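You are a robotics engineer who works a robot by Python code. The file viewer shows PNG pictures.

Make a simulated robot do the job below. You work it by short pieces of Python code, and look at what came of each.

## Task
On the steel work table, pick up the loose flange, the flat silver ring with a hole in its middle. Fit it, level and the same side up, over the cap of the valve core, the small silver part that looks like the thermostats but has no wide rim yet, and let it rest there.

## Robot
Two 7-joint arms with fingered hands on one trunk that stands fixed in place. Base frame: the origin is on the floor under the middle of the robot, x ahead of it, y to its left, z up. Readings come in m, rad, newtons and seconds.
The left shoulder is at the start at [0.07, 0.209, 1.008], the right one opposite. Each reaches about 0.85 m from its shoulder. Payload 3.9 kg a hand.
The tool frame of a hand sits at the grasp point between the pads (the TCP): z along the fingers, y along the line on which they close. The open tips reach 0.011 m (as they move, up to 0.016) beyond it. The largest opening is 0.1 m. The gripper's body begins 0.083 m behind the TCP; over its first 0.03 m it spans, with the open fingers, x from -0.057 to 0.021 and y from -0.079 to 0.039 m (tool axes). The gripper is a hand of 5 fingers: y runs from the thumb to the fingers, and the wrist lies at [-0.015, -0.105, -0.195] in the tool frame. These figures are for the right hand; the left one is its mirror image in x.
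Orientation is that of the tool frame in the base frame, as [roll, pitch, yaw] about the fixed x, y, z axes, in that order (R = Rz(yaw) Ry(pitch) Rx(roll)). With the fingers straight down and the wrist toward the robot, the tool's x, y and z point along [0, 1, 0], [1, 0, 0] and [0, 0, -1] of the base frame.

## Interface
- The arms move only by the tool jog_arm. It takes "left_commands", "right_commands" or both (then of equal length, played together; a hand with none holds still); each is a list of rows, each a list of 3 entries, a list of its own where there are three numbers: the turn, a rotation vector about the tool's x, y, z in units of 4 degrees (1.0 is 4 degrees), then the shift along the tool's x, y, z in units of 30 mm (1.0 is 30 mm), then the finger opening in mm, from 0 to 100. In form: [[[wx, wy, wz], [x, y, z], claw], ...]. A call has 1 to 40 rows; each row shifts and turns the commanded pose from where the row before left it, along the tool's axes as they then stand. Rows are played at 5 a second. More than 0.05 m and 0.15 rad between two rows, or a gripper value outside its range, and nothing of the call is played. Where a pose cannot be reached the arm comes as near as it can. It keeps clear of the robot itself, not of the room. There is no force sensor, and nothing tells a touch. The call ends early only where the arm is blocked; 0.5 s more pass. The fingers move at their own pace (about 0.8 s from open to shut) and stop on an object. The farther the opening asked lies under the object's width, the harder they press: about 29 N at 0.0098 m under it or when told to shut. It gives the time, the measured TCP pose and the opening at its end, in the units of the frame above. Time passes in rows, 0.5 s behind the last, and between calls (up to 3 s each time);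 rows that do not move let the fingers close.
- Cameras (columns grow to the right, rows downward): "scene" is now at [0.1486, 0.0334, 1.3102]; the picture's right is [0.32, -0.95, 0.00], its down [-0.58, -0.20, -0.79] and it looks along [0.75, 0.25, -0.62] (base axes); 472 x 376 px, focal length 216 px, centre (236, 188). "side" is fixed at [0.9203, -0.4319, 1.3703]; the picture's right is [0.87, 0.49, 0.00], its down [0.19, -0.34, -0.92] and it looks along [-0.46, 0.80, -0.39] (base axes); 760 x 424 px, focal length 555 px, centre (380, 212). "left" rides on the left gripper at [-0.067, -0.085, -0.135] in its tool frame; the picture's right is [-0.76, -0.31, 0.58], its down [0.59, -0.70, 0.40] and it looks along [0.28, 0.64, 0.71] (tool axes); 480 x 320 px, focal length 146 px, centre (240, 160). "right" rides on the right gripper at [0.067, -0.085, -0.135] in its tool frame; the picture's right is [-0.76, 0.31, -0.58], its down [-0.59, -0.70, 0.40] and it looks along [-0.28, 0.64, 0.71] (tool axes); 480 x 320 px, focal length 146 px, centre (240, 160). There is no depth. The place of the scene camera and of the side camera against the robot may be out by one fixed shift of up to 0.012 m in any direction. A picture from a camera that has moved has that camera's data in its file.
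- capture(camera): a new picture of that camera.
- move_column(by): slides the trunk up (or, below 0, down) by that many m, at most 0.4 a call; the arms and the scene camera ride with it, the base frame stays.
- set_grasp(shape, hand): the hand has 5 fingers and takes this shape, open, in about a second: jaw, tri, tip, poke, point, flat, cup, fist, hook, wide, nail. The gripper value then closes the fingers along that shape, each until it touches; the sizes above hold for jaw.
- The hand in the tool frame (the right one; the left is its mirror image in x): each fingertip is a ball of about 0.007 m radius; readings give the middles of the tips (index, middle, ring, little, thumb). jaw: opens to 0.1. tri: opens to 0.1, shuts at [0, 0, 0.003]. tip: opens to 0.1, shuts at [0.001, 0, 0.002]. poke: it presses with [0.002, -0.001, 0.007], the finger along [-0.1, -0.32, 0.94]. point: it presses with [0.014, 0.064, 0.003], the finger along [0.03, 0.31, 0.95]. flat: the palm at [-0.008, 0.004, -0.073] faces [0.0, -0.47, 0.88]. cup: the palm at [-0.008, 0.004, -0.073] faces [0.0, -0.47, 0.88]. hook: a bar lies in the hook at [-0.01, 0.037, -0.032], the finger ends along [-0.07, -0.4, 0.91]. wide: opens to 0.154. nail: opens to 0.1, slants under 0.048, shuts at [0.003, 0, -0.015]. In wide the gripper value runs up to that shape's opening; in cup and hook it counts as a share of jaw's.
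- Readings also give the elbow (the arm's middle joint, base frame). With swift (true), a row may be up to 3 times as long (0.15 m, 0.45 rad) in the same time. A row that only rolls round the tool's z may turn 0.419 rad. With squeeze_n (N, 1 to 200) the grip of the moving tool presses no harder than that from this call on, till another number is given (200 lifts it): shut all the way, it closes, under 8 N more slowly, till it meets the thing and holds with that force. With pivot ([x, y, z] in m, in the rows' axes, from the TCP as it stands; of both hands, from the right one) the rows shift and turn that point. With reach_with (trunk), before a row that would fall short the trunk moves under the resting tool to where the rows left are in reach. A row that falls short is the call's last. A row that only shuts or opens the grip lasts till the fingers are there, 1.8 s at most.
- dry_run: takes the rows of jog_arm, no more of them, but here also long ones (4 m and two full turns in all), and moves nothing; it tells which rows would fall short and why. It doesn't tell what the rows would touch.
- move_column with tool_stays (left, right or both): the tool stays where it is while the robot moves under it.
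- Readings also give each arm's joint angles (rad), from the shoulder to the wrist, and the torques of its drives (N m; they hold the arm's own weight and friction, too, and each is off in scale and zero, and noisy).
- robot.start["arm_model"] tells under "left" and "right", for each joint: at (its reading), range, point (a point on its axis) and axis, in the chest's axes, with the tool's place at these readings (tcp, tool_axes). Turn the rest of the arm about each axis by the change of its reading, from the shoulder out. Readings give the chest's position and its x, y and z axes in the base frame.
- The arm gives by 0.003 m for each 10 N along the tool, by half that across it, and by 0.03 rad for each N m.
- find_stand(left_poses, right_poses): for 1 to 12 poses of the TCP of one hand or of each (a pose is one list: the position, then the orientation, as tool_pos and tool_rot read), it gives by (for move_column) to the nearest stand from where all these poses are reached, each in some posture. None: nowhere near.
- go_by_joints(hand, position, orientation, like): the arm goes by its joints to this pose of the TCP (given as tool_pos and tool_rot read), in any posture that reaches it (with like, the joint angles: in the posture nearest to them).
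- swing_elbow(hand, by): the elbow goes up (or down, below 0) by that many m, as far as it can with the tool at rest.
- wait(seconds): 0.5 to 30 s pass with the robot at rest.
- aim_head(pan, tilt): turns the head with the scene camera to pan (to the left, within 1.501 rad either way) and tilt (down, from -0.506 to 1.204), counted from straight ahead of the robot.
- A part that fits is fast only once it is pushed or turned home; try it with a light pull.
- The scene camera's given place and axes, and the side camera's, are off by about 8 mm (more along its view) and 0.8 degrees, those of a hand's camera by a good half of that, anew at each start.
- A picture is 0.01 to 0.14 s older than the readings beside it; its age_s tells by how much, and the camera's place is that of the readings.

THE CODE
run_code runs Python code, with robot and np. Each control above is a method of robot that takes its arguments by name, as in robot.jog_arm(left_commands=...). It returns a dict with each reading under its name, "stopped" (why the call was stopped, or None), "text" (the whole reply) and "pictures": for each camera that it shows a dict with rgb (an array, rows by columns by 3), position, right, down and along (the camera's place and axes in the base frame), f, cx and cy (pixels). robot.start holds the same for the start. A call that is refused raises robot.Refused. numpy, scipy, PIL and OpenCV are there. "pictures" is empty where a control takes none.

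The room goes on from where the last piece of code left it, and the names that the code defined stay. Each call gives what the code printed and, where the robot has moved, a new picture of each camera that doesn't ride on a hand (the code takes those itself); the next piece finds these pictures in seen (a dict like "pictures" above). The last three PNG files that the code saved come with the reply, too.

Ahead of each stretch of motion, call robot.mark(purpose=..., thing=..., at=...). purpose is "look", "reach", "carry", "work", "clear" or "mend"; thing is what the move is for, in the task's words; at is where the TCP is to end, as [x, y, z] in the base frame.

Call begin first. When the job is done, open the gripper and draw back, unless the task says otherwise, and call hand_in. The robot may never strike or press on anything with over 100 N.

Request:
begin()

```text
The code runs in /workdir/runs/start0.
time: 0.0
left_tool_pos: [0.4095, 0.4094, 1.2567]
left_tool_rot: [-3.141, 0.0, 1.899]
left_finger_gap: 0.0997
left_shape: jaw
left_fingertips: [[-0.0062, 0.0553, -0.0001], [0.0113, 0.0568, 0.0037], [0.0285, 0.058, -0.0006], [0.0429, 0.054, -0.0207], [0.0, -0.0586, 0.0026]]
left_joint angles: [2.96, 1.012, 1.117, 1.299, -0.48, -2.487, 1.415]
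left_joint torques: [7.09, -10.08, 4.72, -1.72, -0.3, 0.12, -0.08]
left_elbow: [0.1168, 0.4367, 1.1778]
right_tool_pos: [0.4309, 0.0003, 1.2444]
right_tool_rot: [3.141, 0.0, 1.897]
right_finger_gap: 0.0998
right_shape: jaw
right_fingertips: [[0.0062, 0.0549, 0.0005], [-0.0104, 0.0561, 0.0046], [-0.028, 0.0568, -0.0001], [-0.0438, 0.0529, -0.0209], [-0.0001, -0.0581, 0.0035]]
right_joint angles: [2.96, 0.304, 1.009, 1.314, -0.154, -1.682, 1.016]
right_joint torques: [7.86, 2.93, 2.79, -6.98, -0.41, 0.31, 0.01]
right_elbow: [0.1357, -0.2741, 1.2834]
trunk travel left (down, up): [-0.65, 0.19]
chest position: [0.0004, -0.0004, 1.0087]
chest axes: [[1.0, 0.0, 0.0], [0.0, 1.0, 0.0], [0.0, 0.0, 1.0]]
head pan, tilt: [0.326, 0.663]
at 0 s; pictures: scene, side
```

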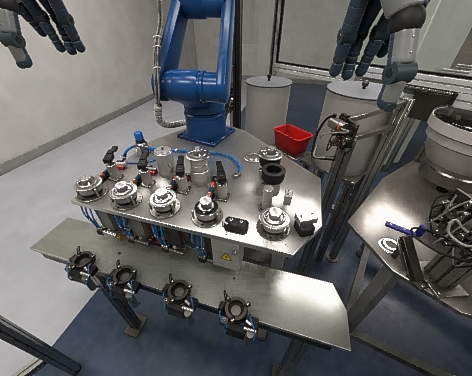

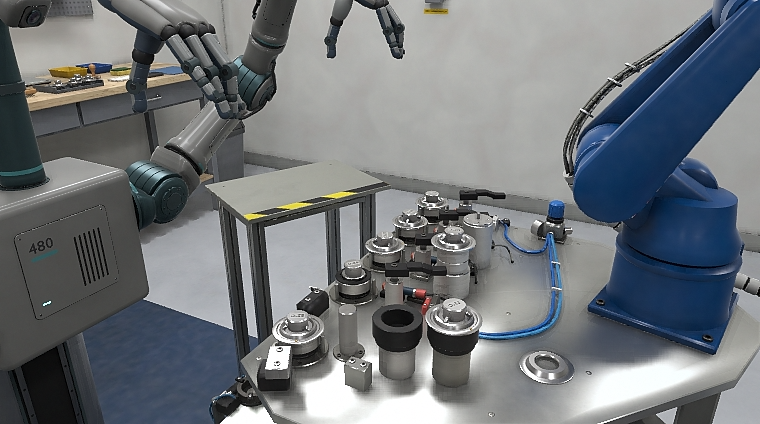

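```python
from PIL import Image
import numpy as np, json
print(robot.start.keys())
P=robot.start['pictures']
for k,v in P.items():
    print(k,{a:(b if a!='rgb' else b.shape) for a,b in v.items()})
def crop(p,box,s,name):
    im=Image.fromarray(p['rgb']).crop(box); im=im.resize((im.width*s,im.height*s),Image.LANCZOS); im.save(name)
crop(P['scene'],(60,110,340,270),5,'a.png')
crop(P['side'],(240,170,620,424),4,'b.png')
print(robot.start['arm_model'])
```

```text
dict_keys(['stopped', 'text', 'time', 'left_tool_pos', 'left_tool_rot', 'left_finger_gap', 'left_shape', 'left_fingertips', 'left_joint angles', 'left_joint torques', 'left_elbow', 'right_tool_pos', 'right_tool_rot', 'right_finger_gap', 'right_shape', 'right_fingertips', 'right_joint angles', 'right_joint torques', 'right_elbow', 'trunk travel left (down, up)', 'chest position', 'chest axes', 'head pan, tilt', 'pictures', 'arm_model'])
scene {'position': array([0.1486, 0.0334, 1.3102]), 'right': array([ 0.3208, -0.9471,  0.    ]), 'down': array([-0.5828, -0.1974, -0.7882]), 'along': array([ 0.7466,  0.2529, -0.6154]), 'f': 215.9, 'cx': 236.0, 'cy': 188.0, 'age_s': 0.019, 'rgb': (376, 472, 3)}
right {'position': array([0.3297, 0.0362, 1.3804]), 'right': array([ 0.5332, -0.6181,  0.5776]), 'down': array([-0.4763, -0.7836, -0.3989]), 'along': array([ 0.6991, -0.0625, -0.7122]), 'f': 146.4, 'cx': 240.0, 'cy': 160.0, 'age_s': 0.04, 'rgb': (320, 480, 3)}
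left {'position': array([0.3506, 0.3203, 1.3926]), 'right': array([-0.048 , -0.8153, -0.5771]), 'down': array([-0.8551,  0.3322, -0.3981]), 'along': array([ 0.5163,  0.4744, -0.713 ]), 'f': 146.4, 'cx': 240.0, 'cy': 160.0, 'age_s': 0.028, 'rgb': (320, 480, 3)}
side {'position': array([ 0.9203, -0.4319,  1.3703]), 'right': array([0.8694, 0.4941, 0.    ]), 'down': array([ 0.1919, -0.3376, -0.9215]), 'along': array([-0.4553,  0.8012, -0.3883]), 'f': 555.4, 'cx': 380.0, 'cy': 212.0, 'age_s': 0.048, 'rgb': (424, 760, 3)}
{'left': {'at': [2.96008, 1.01316, 1.11631, 1.29835, -0.48014, -2.4864, 1.41599], 'range': [[-1.15192, 2.96706], [-0.40143, 2.56563], [-2.56563, 2.56563], [0.03491, 2.51327], [-2.86234, 2.86234], [-2.86234, 2.86234], [-3.00197, 3.00197]], 'point': [[0.07, 0.1395, 0.0], [0.07, 0.2087, 0.0], [0.0782, 0.2821, 0.045], [0.1144, 0.4391, 0.1699], [0.1745, 0.4424, 0.2641], [0.306, 0.3898, 0.4442], [0.3374, 0.4004, 0.4002]], 'axis': [[0.0, -1.0, 0.0], [-0.9836, 0.0, 0.1806], [-0.0956, -0.8485, -0.5205], [0.8165, 0.2323, -0.5286], [-0.5741, 0.2296, -0.7859], [-0.8898, -0.4416, -0.1155], [-0.5703, -0.1924, 0.7986]], 'slides': [False, False, False, False, False, False, False], 'tcp': [0.4105, 0.4092, 0.2492], 'tool_axes': [[-0.3201, 0.9474, -0.0003], [0.9474, 0.3201, 0.0001], [0.0002, -0.0003, -1.0]]}, 'right': {'at': [2.96008, 0.30299, 1.0088, 1.31353, -0.15307, -1.68232, 1.01561], 'range': [[-1.15192, 2.96706], [-0.40143, 2.56563], [-2.56563, 2.56563], [0.03491, 2.51327], [-2.86234, 2.86234], [-2.86234, 2.86234], [-3.00197, 3.00197]], 'point': [[0.07, -0.1395, 0.0], [0.07, -0.2088, 0.0], [0.0849, -0.2346, 0.0811], [0.1365, -0.2708, 0.275], [0.2013, -0.2094, 0.3424], [0.3375, -0.0479, 0.4308], [0.3689, -0.0373, 0.3869]], 'axis': [[0.0, -1.0, 0.0], [0.9836, 0.0, -0.1806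], [0.1723, -0.2985, 0.9387], [-0.8036, 0.5085, 0.3092], [0.5948, 0.7052, 0.386], [0.9881, -0.1477, 0.0432], [0.57, 0.1929, -0.7987]], 'slides': [False, False, False, False, False, False, False], 'tcp': [0.4324, 0.0, 0.2359], 'tool_axes': [[-0.3203, 0.9473, 0.0002], [0.9473, 0.3203, -0.0001], [-0.0001, 0.0002, -1.0]]}}
at 0 s; pictures: a.png, b.png
```

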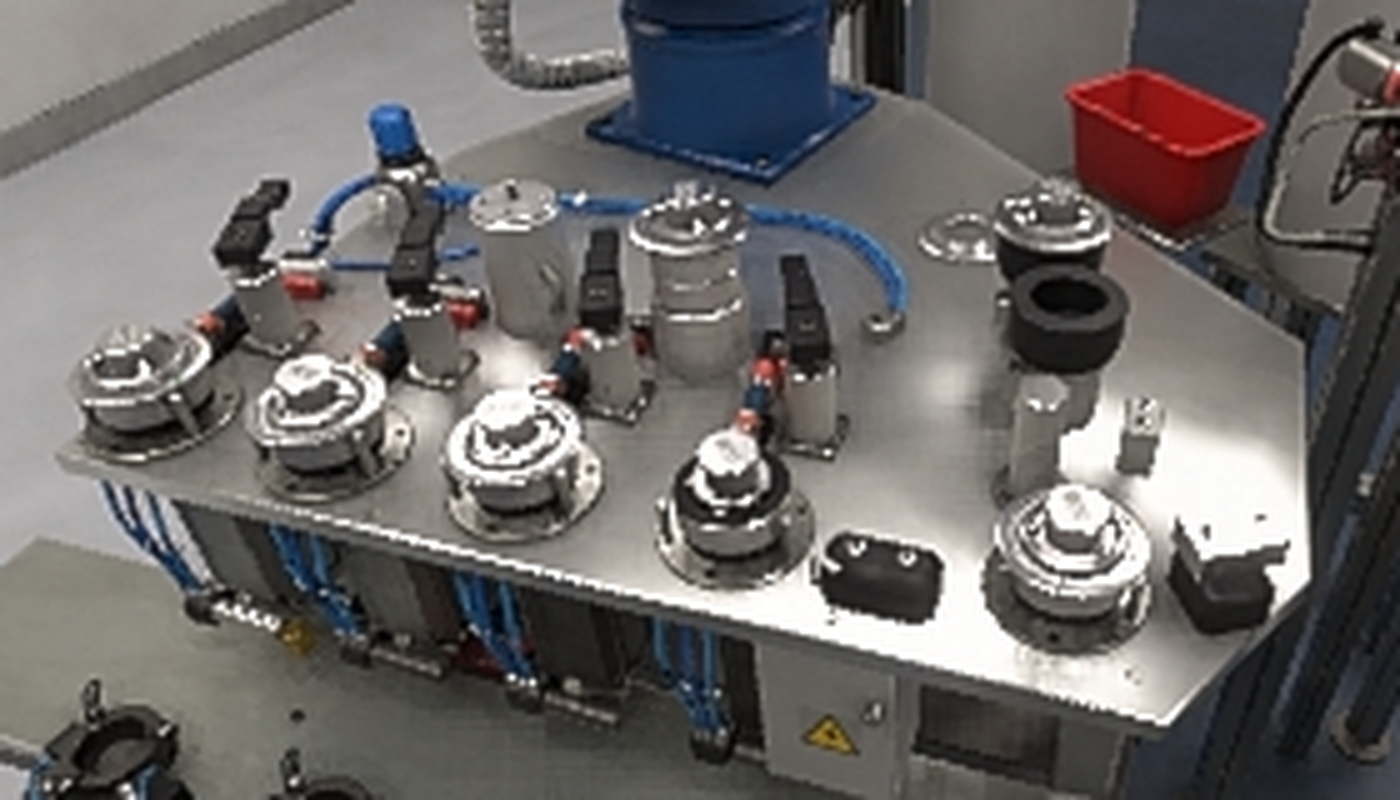

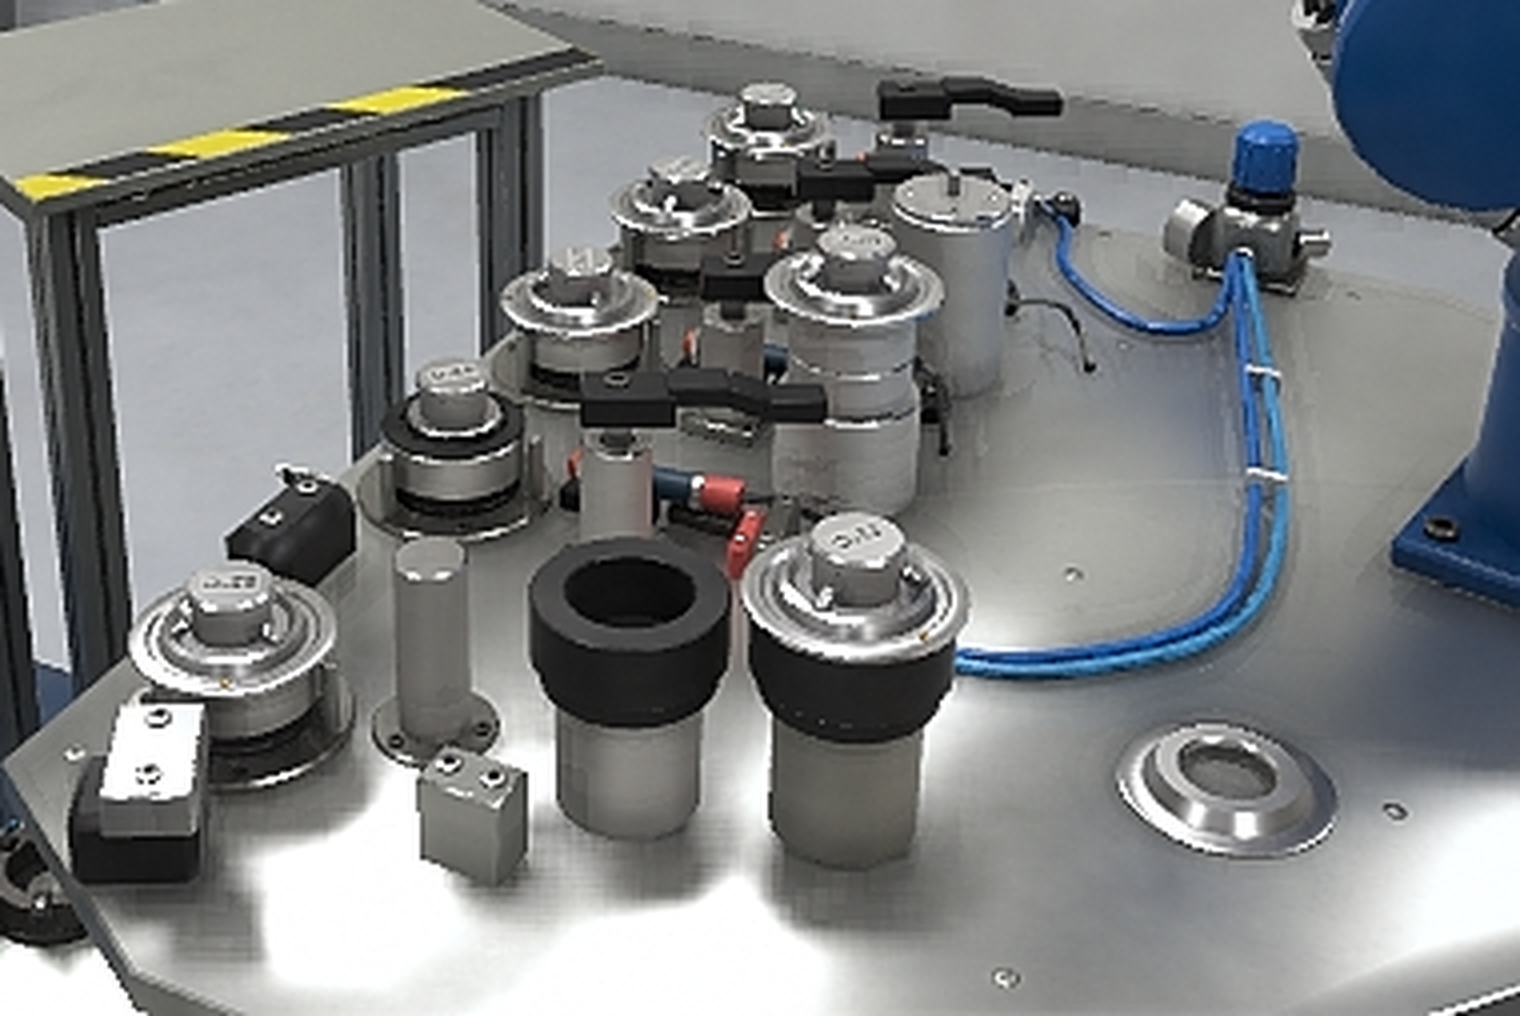

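```python
def ray(p,u,v):
    d=p['along']+p['right']*(u-p['cx'])/p['f']+p['down']*(v-p['cy'])/p['f']
    return np.array(p['position']),d/np.linalg.norm(d)
def tri(*obs):
    A=np.zeros((3,3));b=np.zeros(3)
    rs=[ray(*o) for o in obs]
    for o,d in rs:
        M=np.eye(3)-np.outer(d,d);A+=M;b+=M@o
    x=np.linalg.solve(A,b)
    return x,[float(np.linalg.norm(np.cross(x-o,d))) for o,d in rs]
def proj(p,x):
    d=np.array(x)-p['position']; z=d@p['along']
    return np.array([p['cx']+p['f']*(d@p['right'])/z,p['cy']+p['f']*(d@p['down'])/z])
def onz(p,u,v,z):
    o,d=ray(p,u,v); return o+d*(z-o[2])/d[2]
S,D=P['scene'],P['side']
print('core cap',tri((S,60+727/5,110+452/5),(D,240+452/4,170+374/4)))
print('flange',tri((S,60+970/5,110+236/5),(D,240+1227/4,170+785/4)))
print('near thermo cap',tri((S,60+1078/5,110+510/5),(D,240+230/4,170+582/4)))
print('post',tri((S,60+1042/5,110+392/5),(D,240+431/4,170+558/4)))
print('black ring',tri((S,60+1070/5,110+295/5),(D,240+629/4,170+590/4)))
print('thermo on black',tri((S,60+1058/5,110+192/5),(D,240+857/4,170+537/4)))
print('corner',tri((S,60+1170/5,110+725/5),(D,240+5/4,170+765/4)))
crop(P['right'],(0,0,480,320),3,'a.png')
crop(P['left'],(0,0,480,320),3,'b.png')
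crop(P['side'],(500,330,600,400),12,'c.png')
```

```text
core cap (array([0.49970775, 0.22840902, 0.9570949 ]), [0.0056168917954469945, 0.00561689179544708])
flange (array([0.82040017, 0.18871518, 0.91025156]), [0.005972645152897219, 0.005972645152897468])
near thermo cap (array([0.5167712 , 0.0601127 , 0.95860984]), [0.0023865404756846682, 0.0023865404756846483])
post (array([0.57822661, 0.09034272, 0.97246486]), [0.004293890075308229, 0.004293890075308252])
black ring (array([0.65134347, 0.09119007, 0.98448626]), [0.005018533414456843, 0.005018533414456879])
thermo on black (array([0.71600537, 0.11400373, 1.0113027 ]), [0.00465595443597512, 0.0046559544359748364])
corner (array([0.46018513, 0.00327472, 0.89904151]), [0.00013121666387771306, 0.00013121666387778185])
at 0 s; pictures: a.png, b.png, c.png
```

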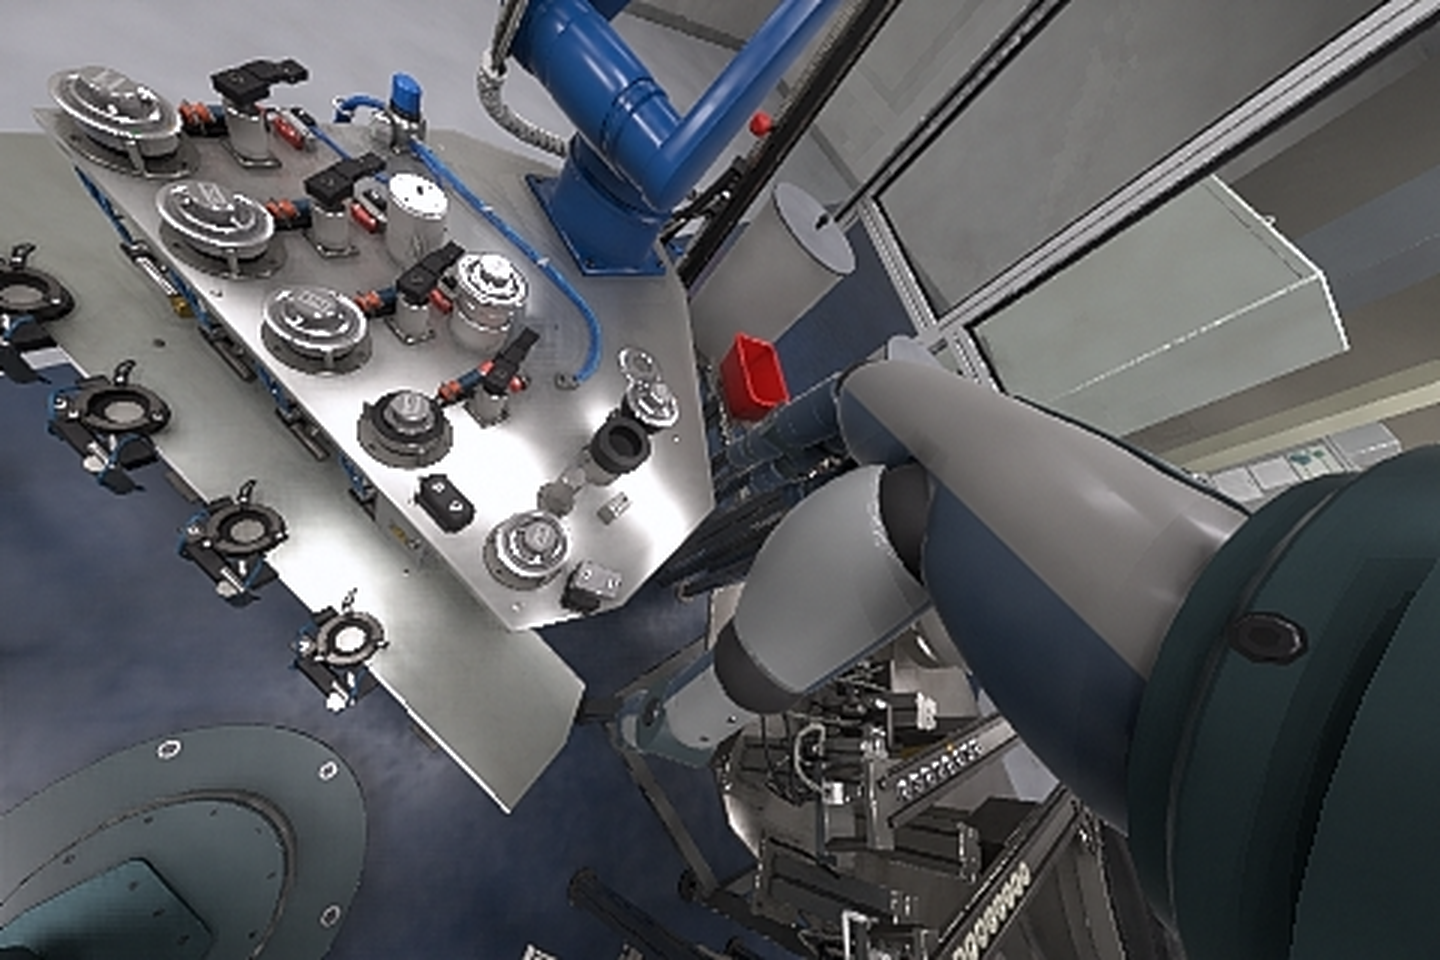

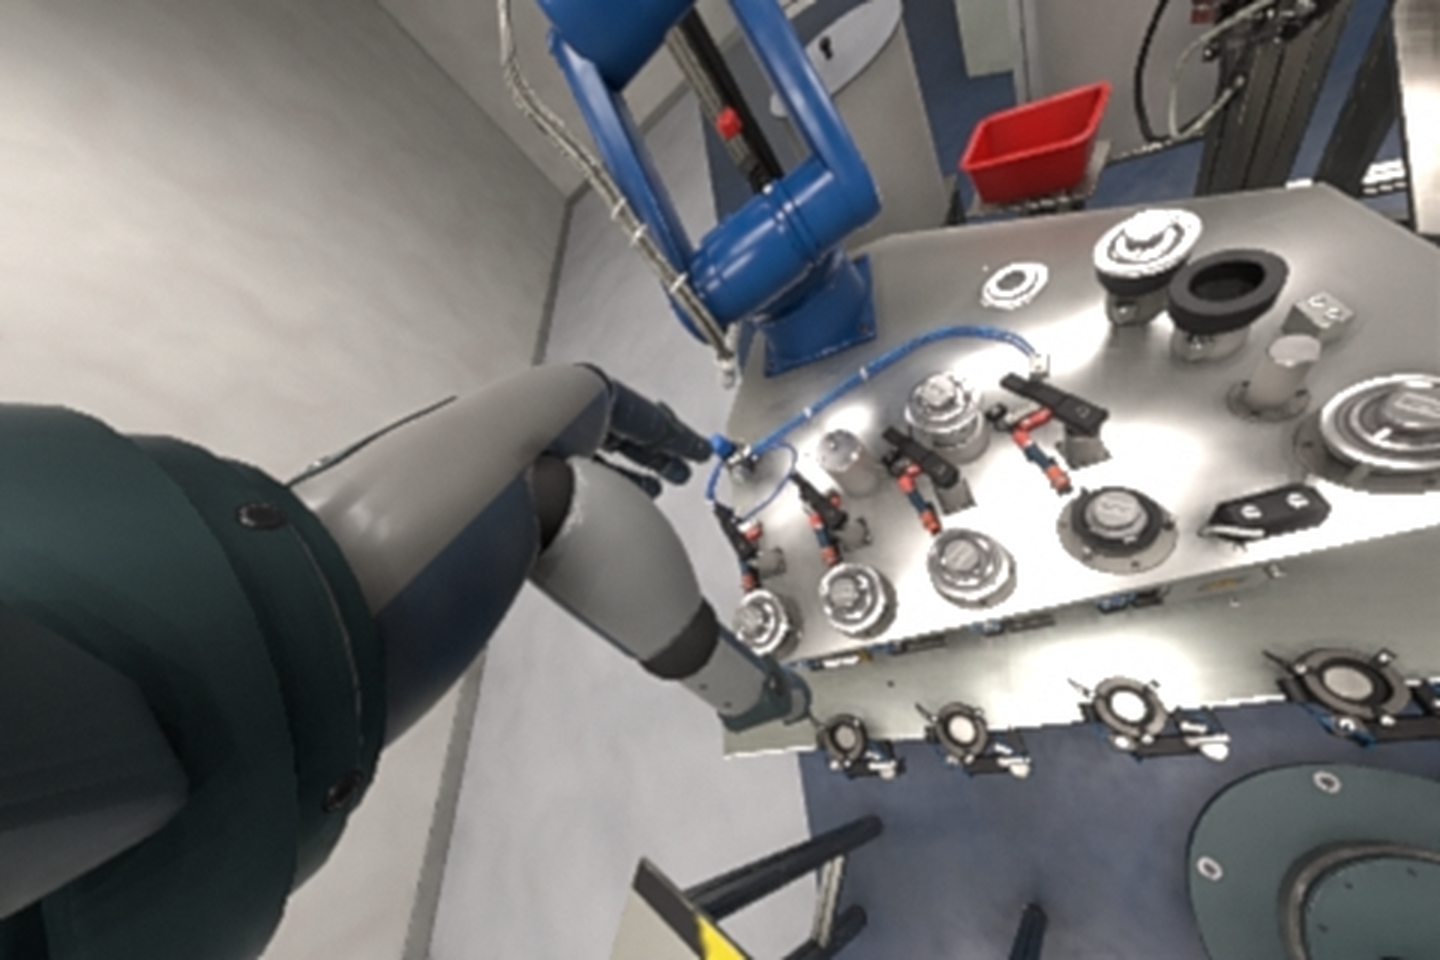

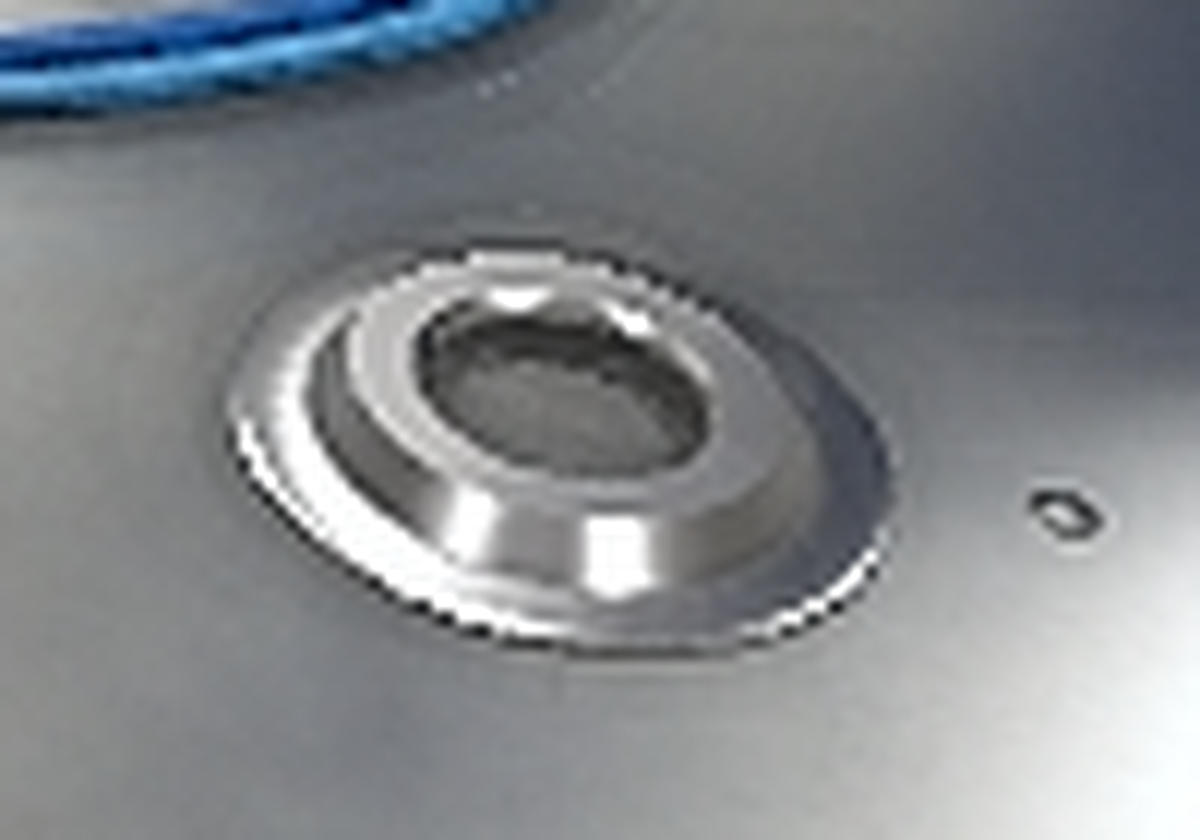

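```python
from PIL import ImageDraw
def grid(p,box,s,name,step=10,pts=None):
    im=Image.fromarray(p['rgb']).crop(box); im=im.resize((im.width*s,im.height*s),Image.BICUBIC)
    d=ImageDraw.Draw(im)
    for u in range((box[0]+step-1)//step*step,box[2],step):
        x=(u-box[0])*s; d.line([(x,0),(x,10)],fill=(255,255,0)); d.text((x+2,10),str(u),fill=(255,255,0))
    for v in range((box[1]+step-1)//step*step,box[3],step):
        y=(v-box[1])*s; d.line([(0,y),(10,y)],fill=(255,255,0)); d.text((12,y-4),str(v),fill=(255,255,0))
    if pts is not None:
        for u,v in pts:
            x=(u-box[0])*s;y=(v-box[1])*s; d.ellipse([x-1.5,y-1.5,x+1.5,y+1.5],fill=(255,0,0))
    im.save(name)
grid(P['right'],(80,50,250,220),8,'a.png')
grid(P['left'],(290,60,480,220),8,'b.png')
grid(P['scene'],(170,135,330,260),10,'c.png')
```

```text
at 0 s; pictures: a.png, b.png, c.png
```

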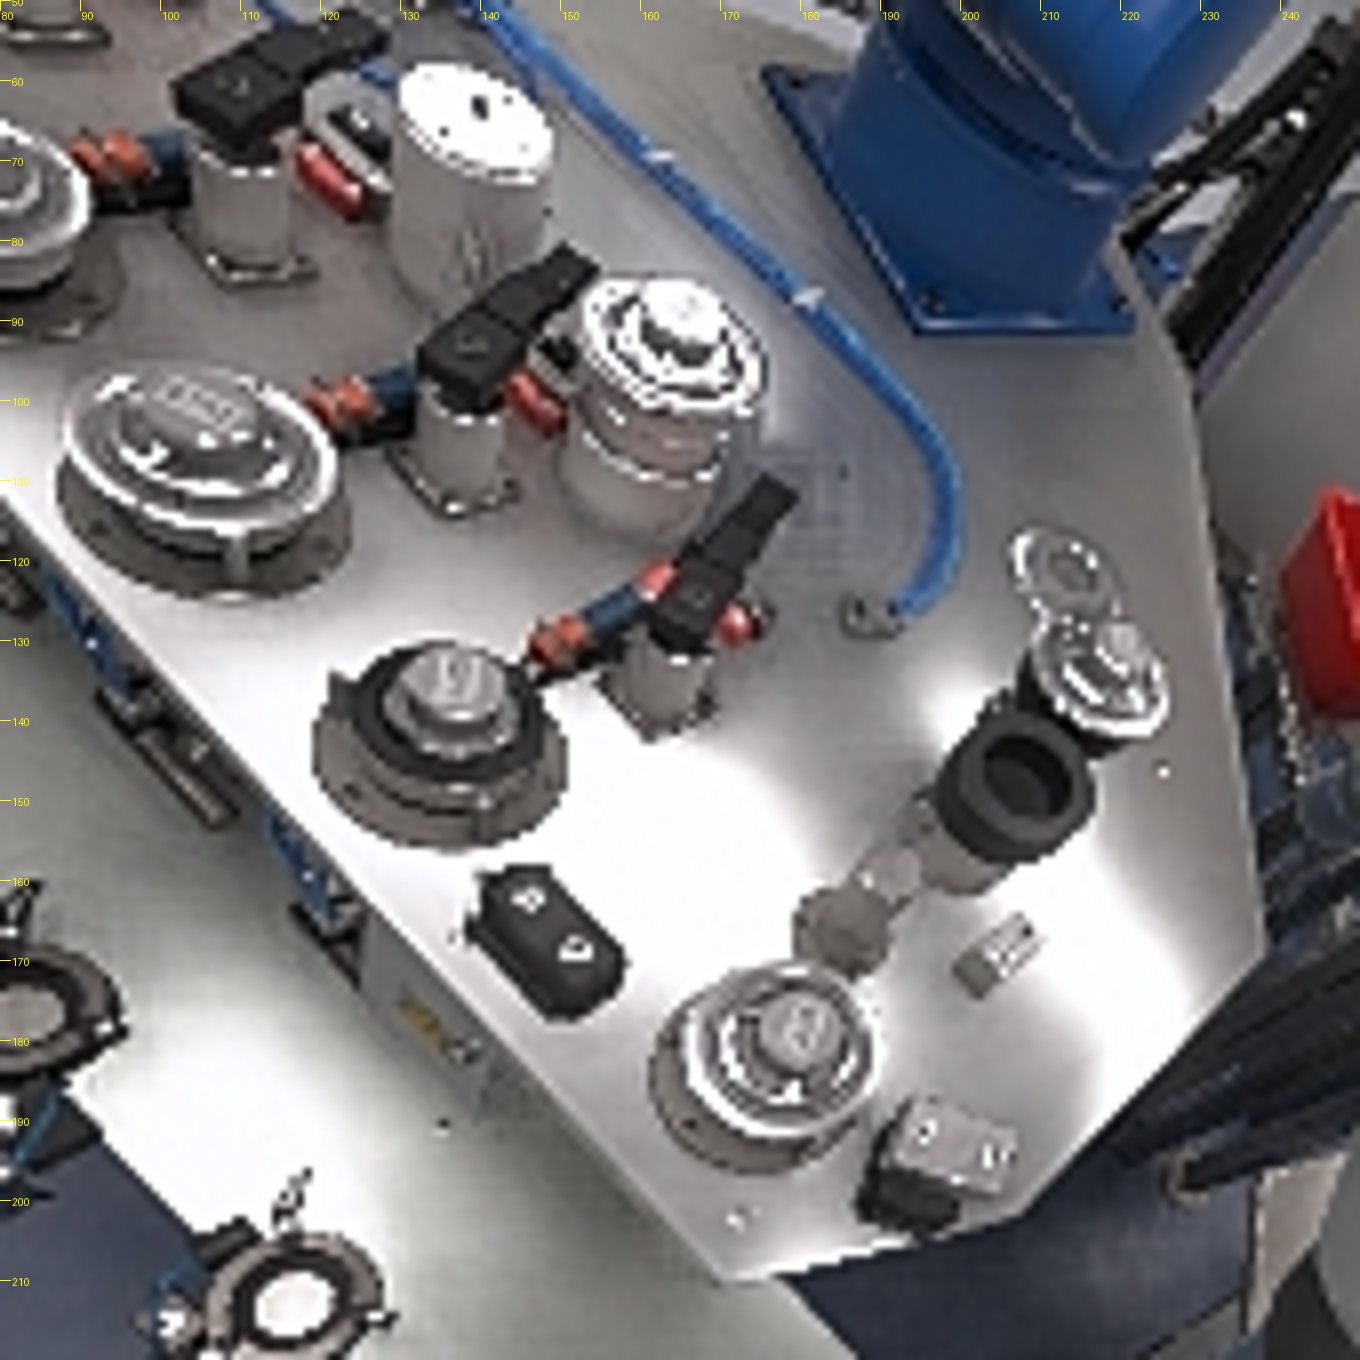

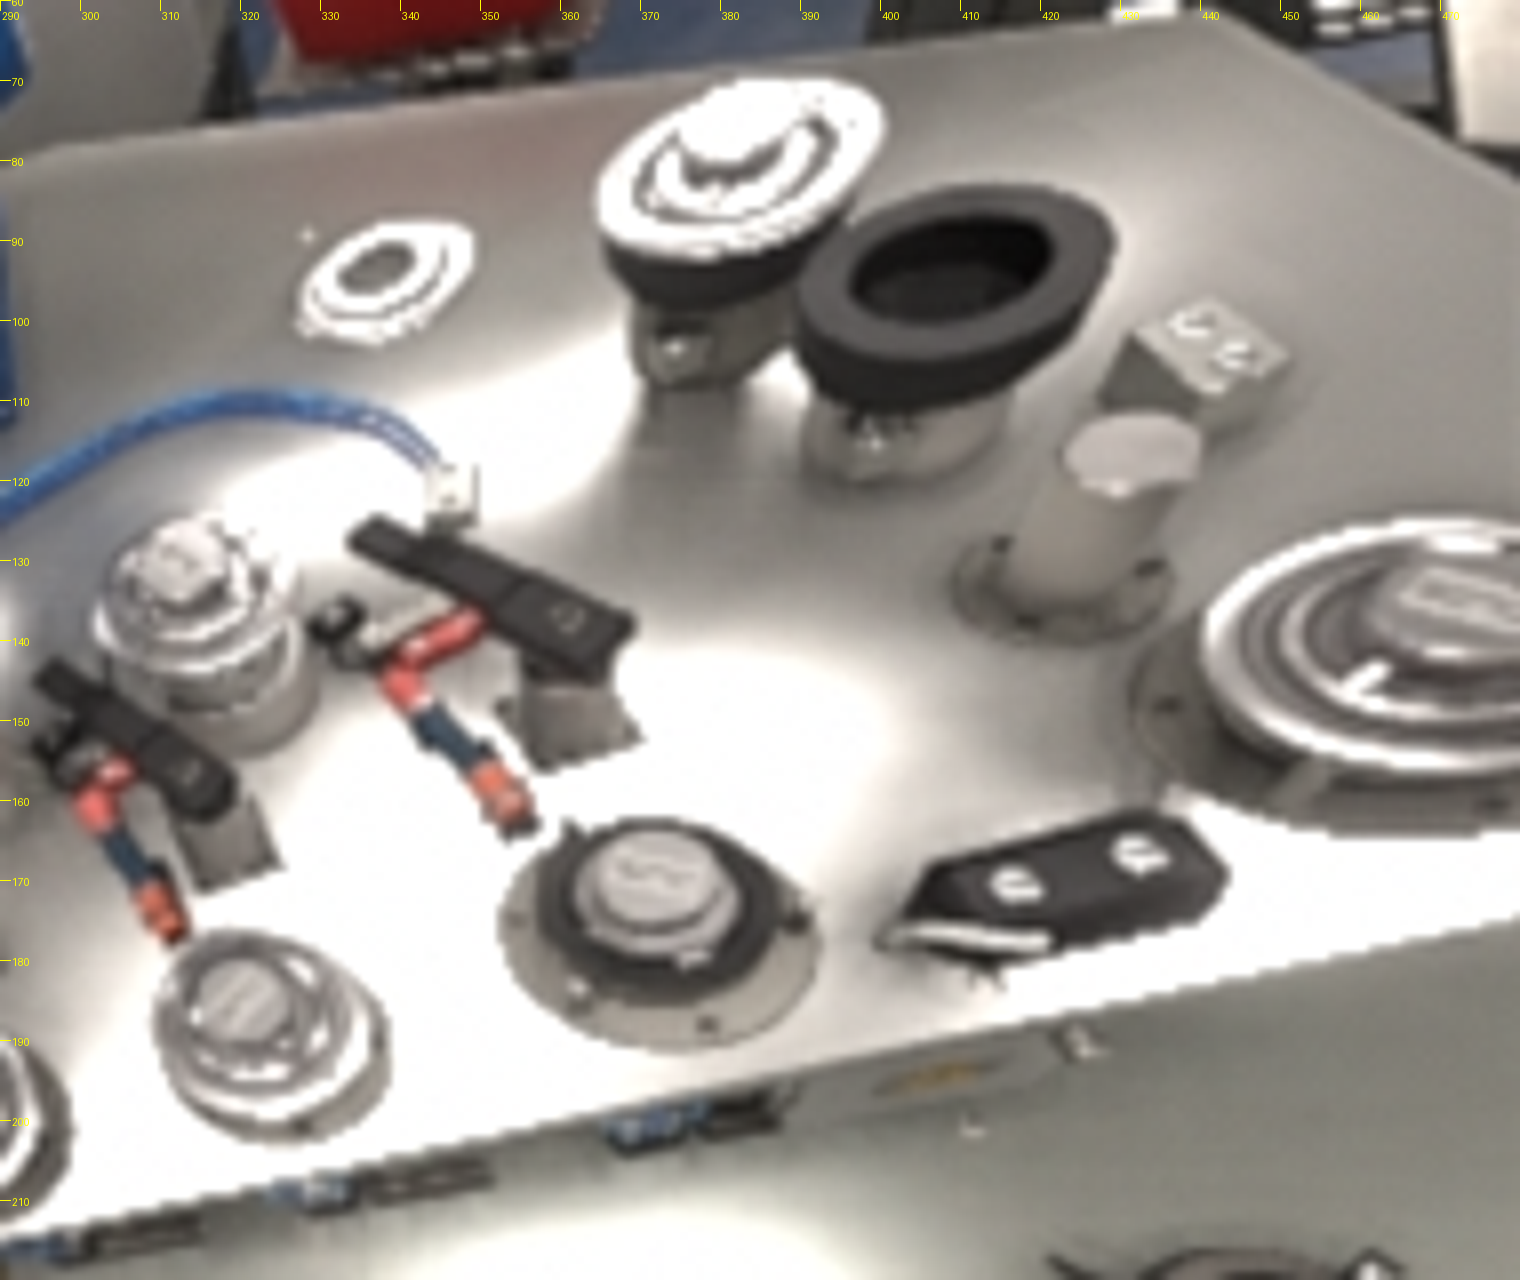

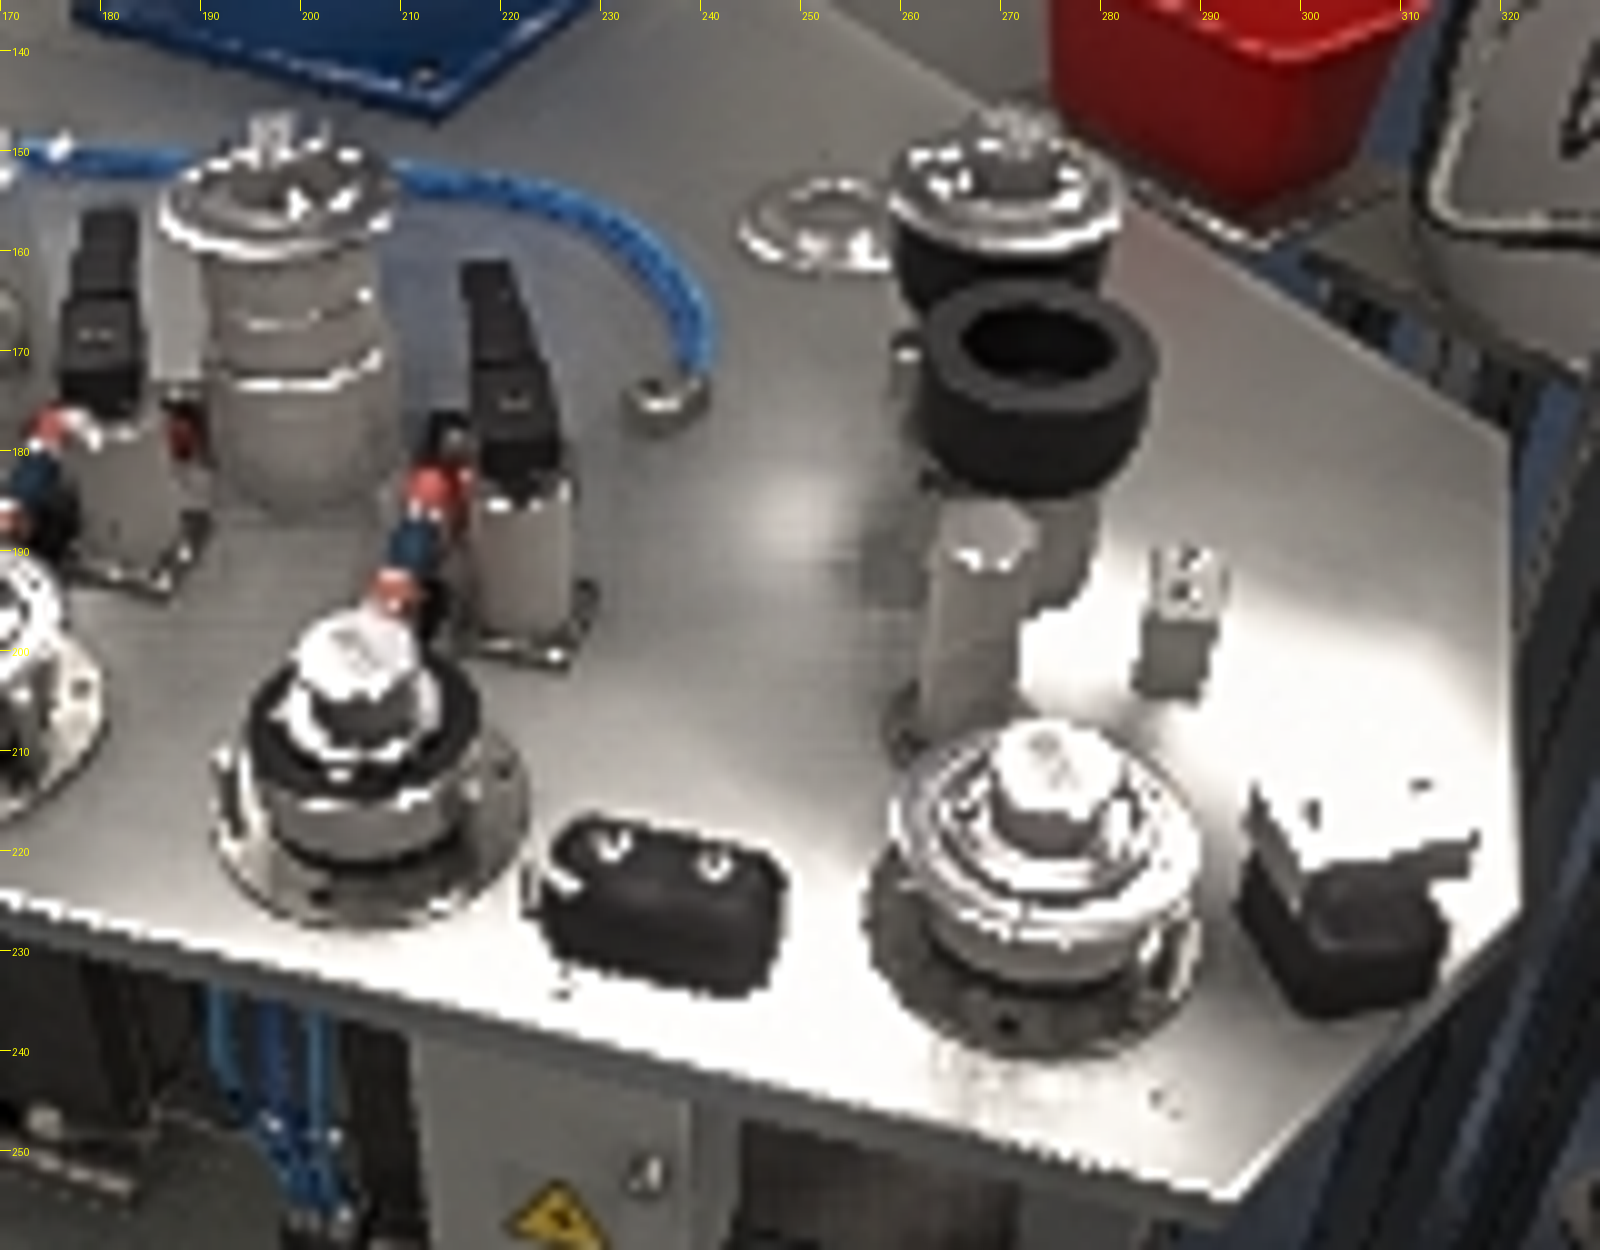

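```python
grid(P['side'],(320,240,400,320),14,'a.png')
grid(P['side'],(235,280,495,424),6,'b.png')
grid(P['side'],(350,170,590,300),6,'c.png')
```

```text
at 0 s; pictures: a.png, b.png, c.png
```

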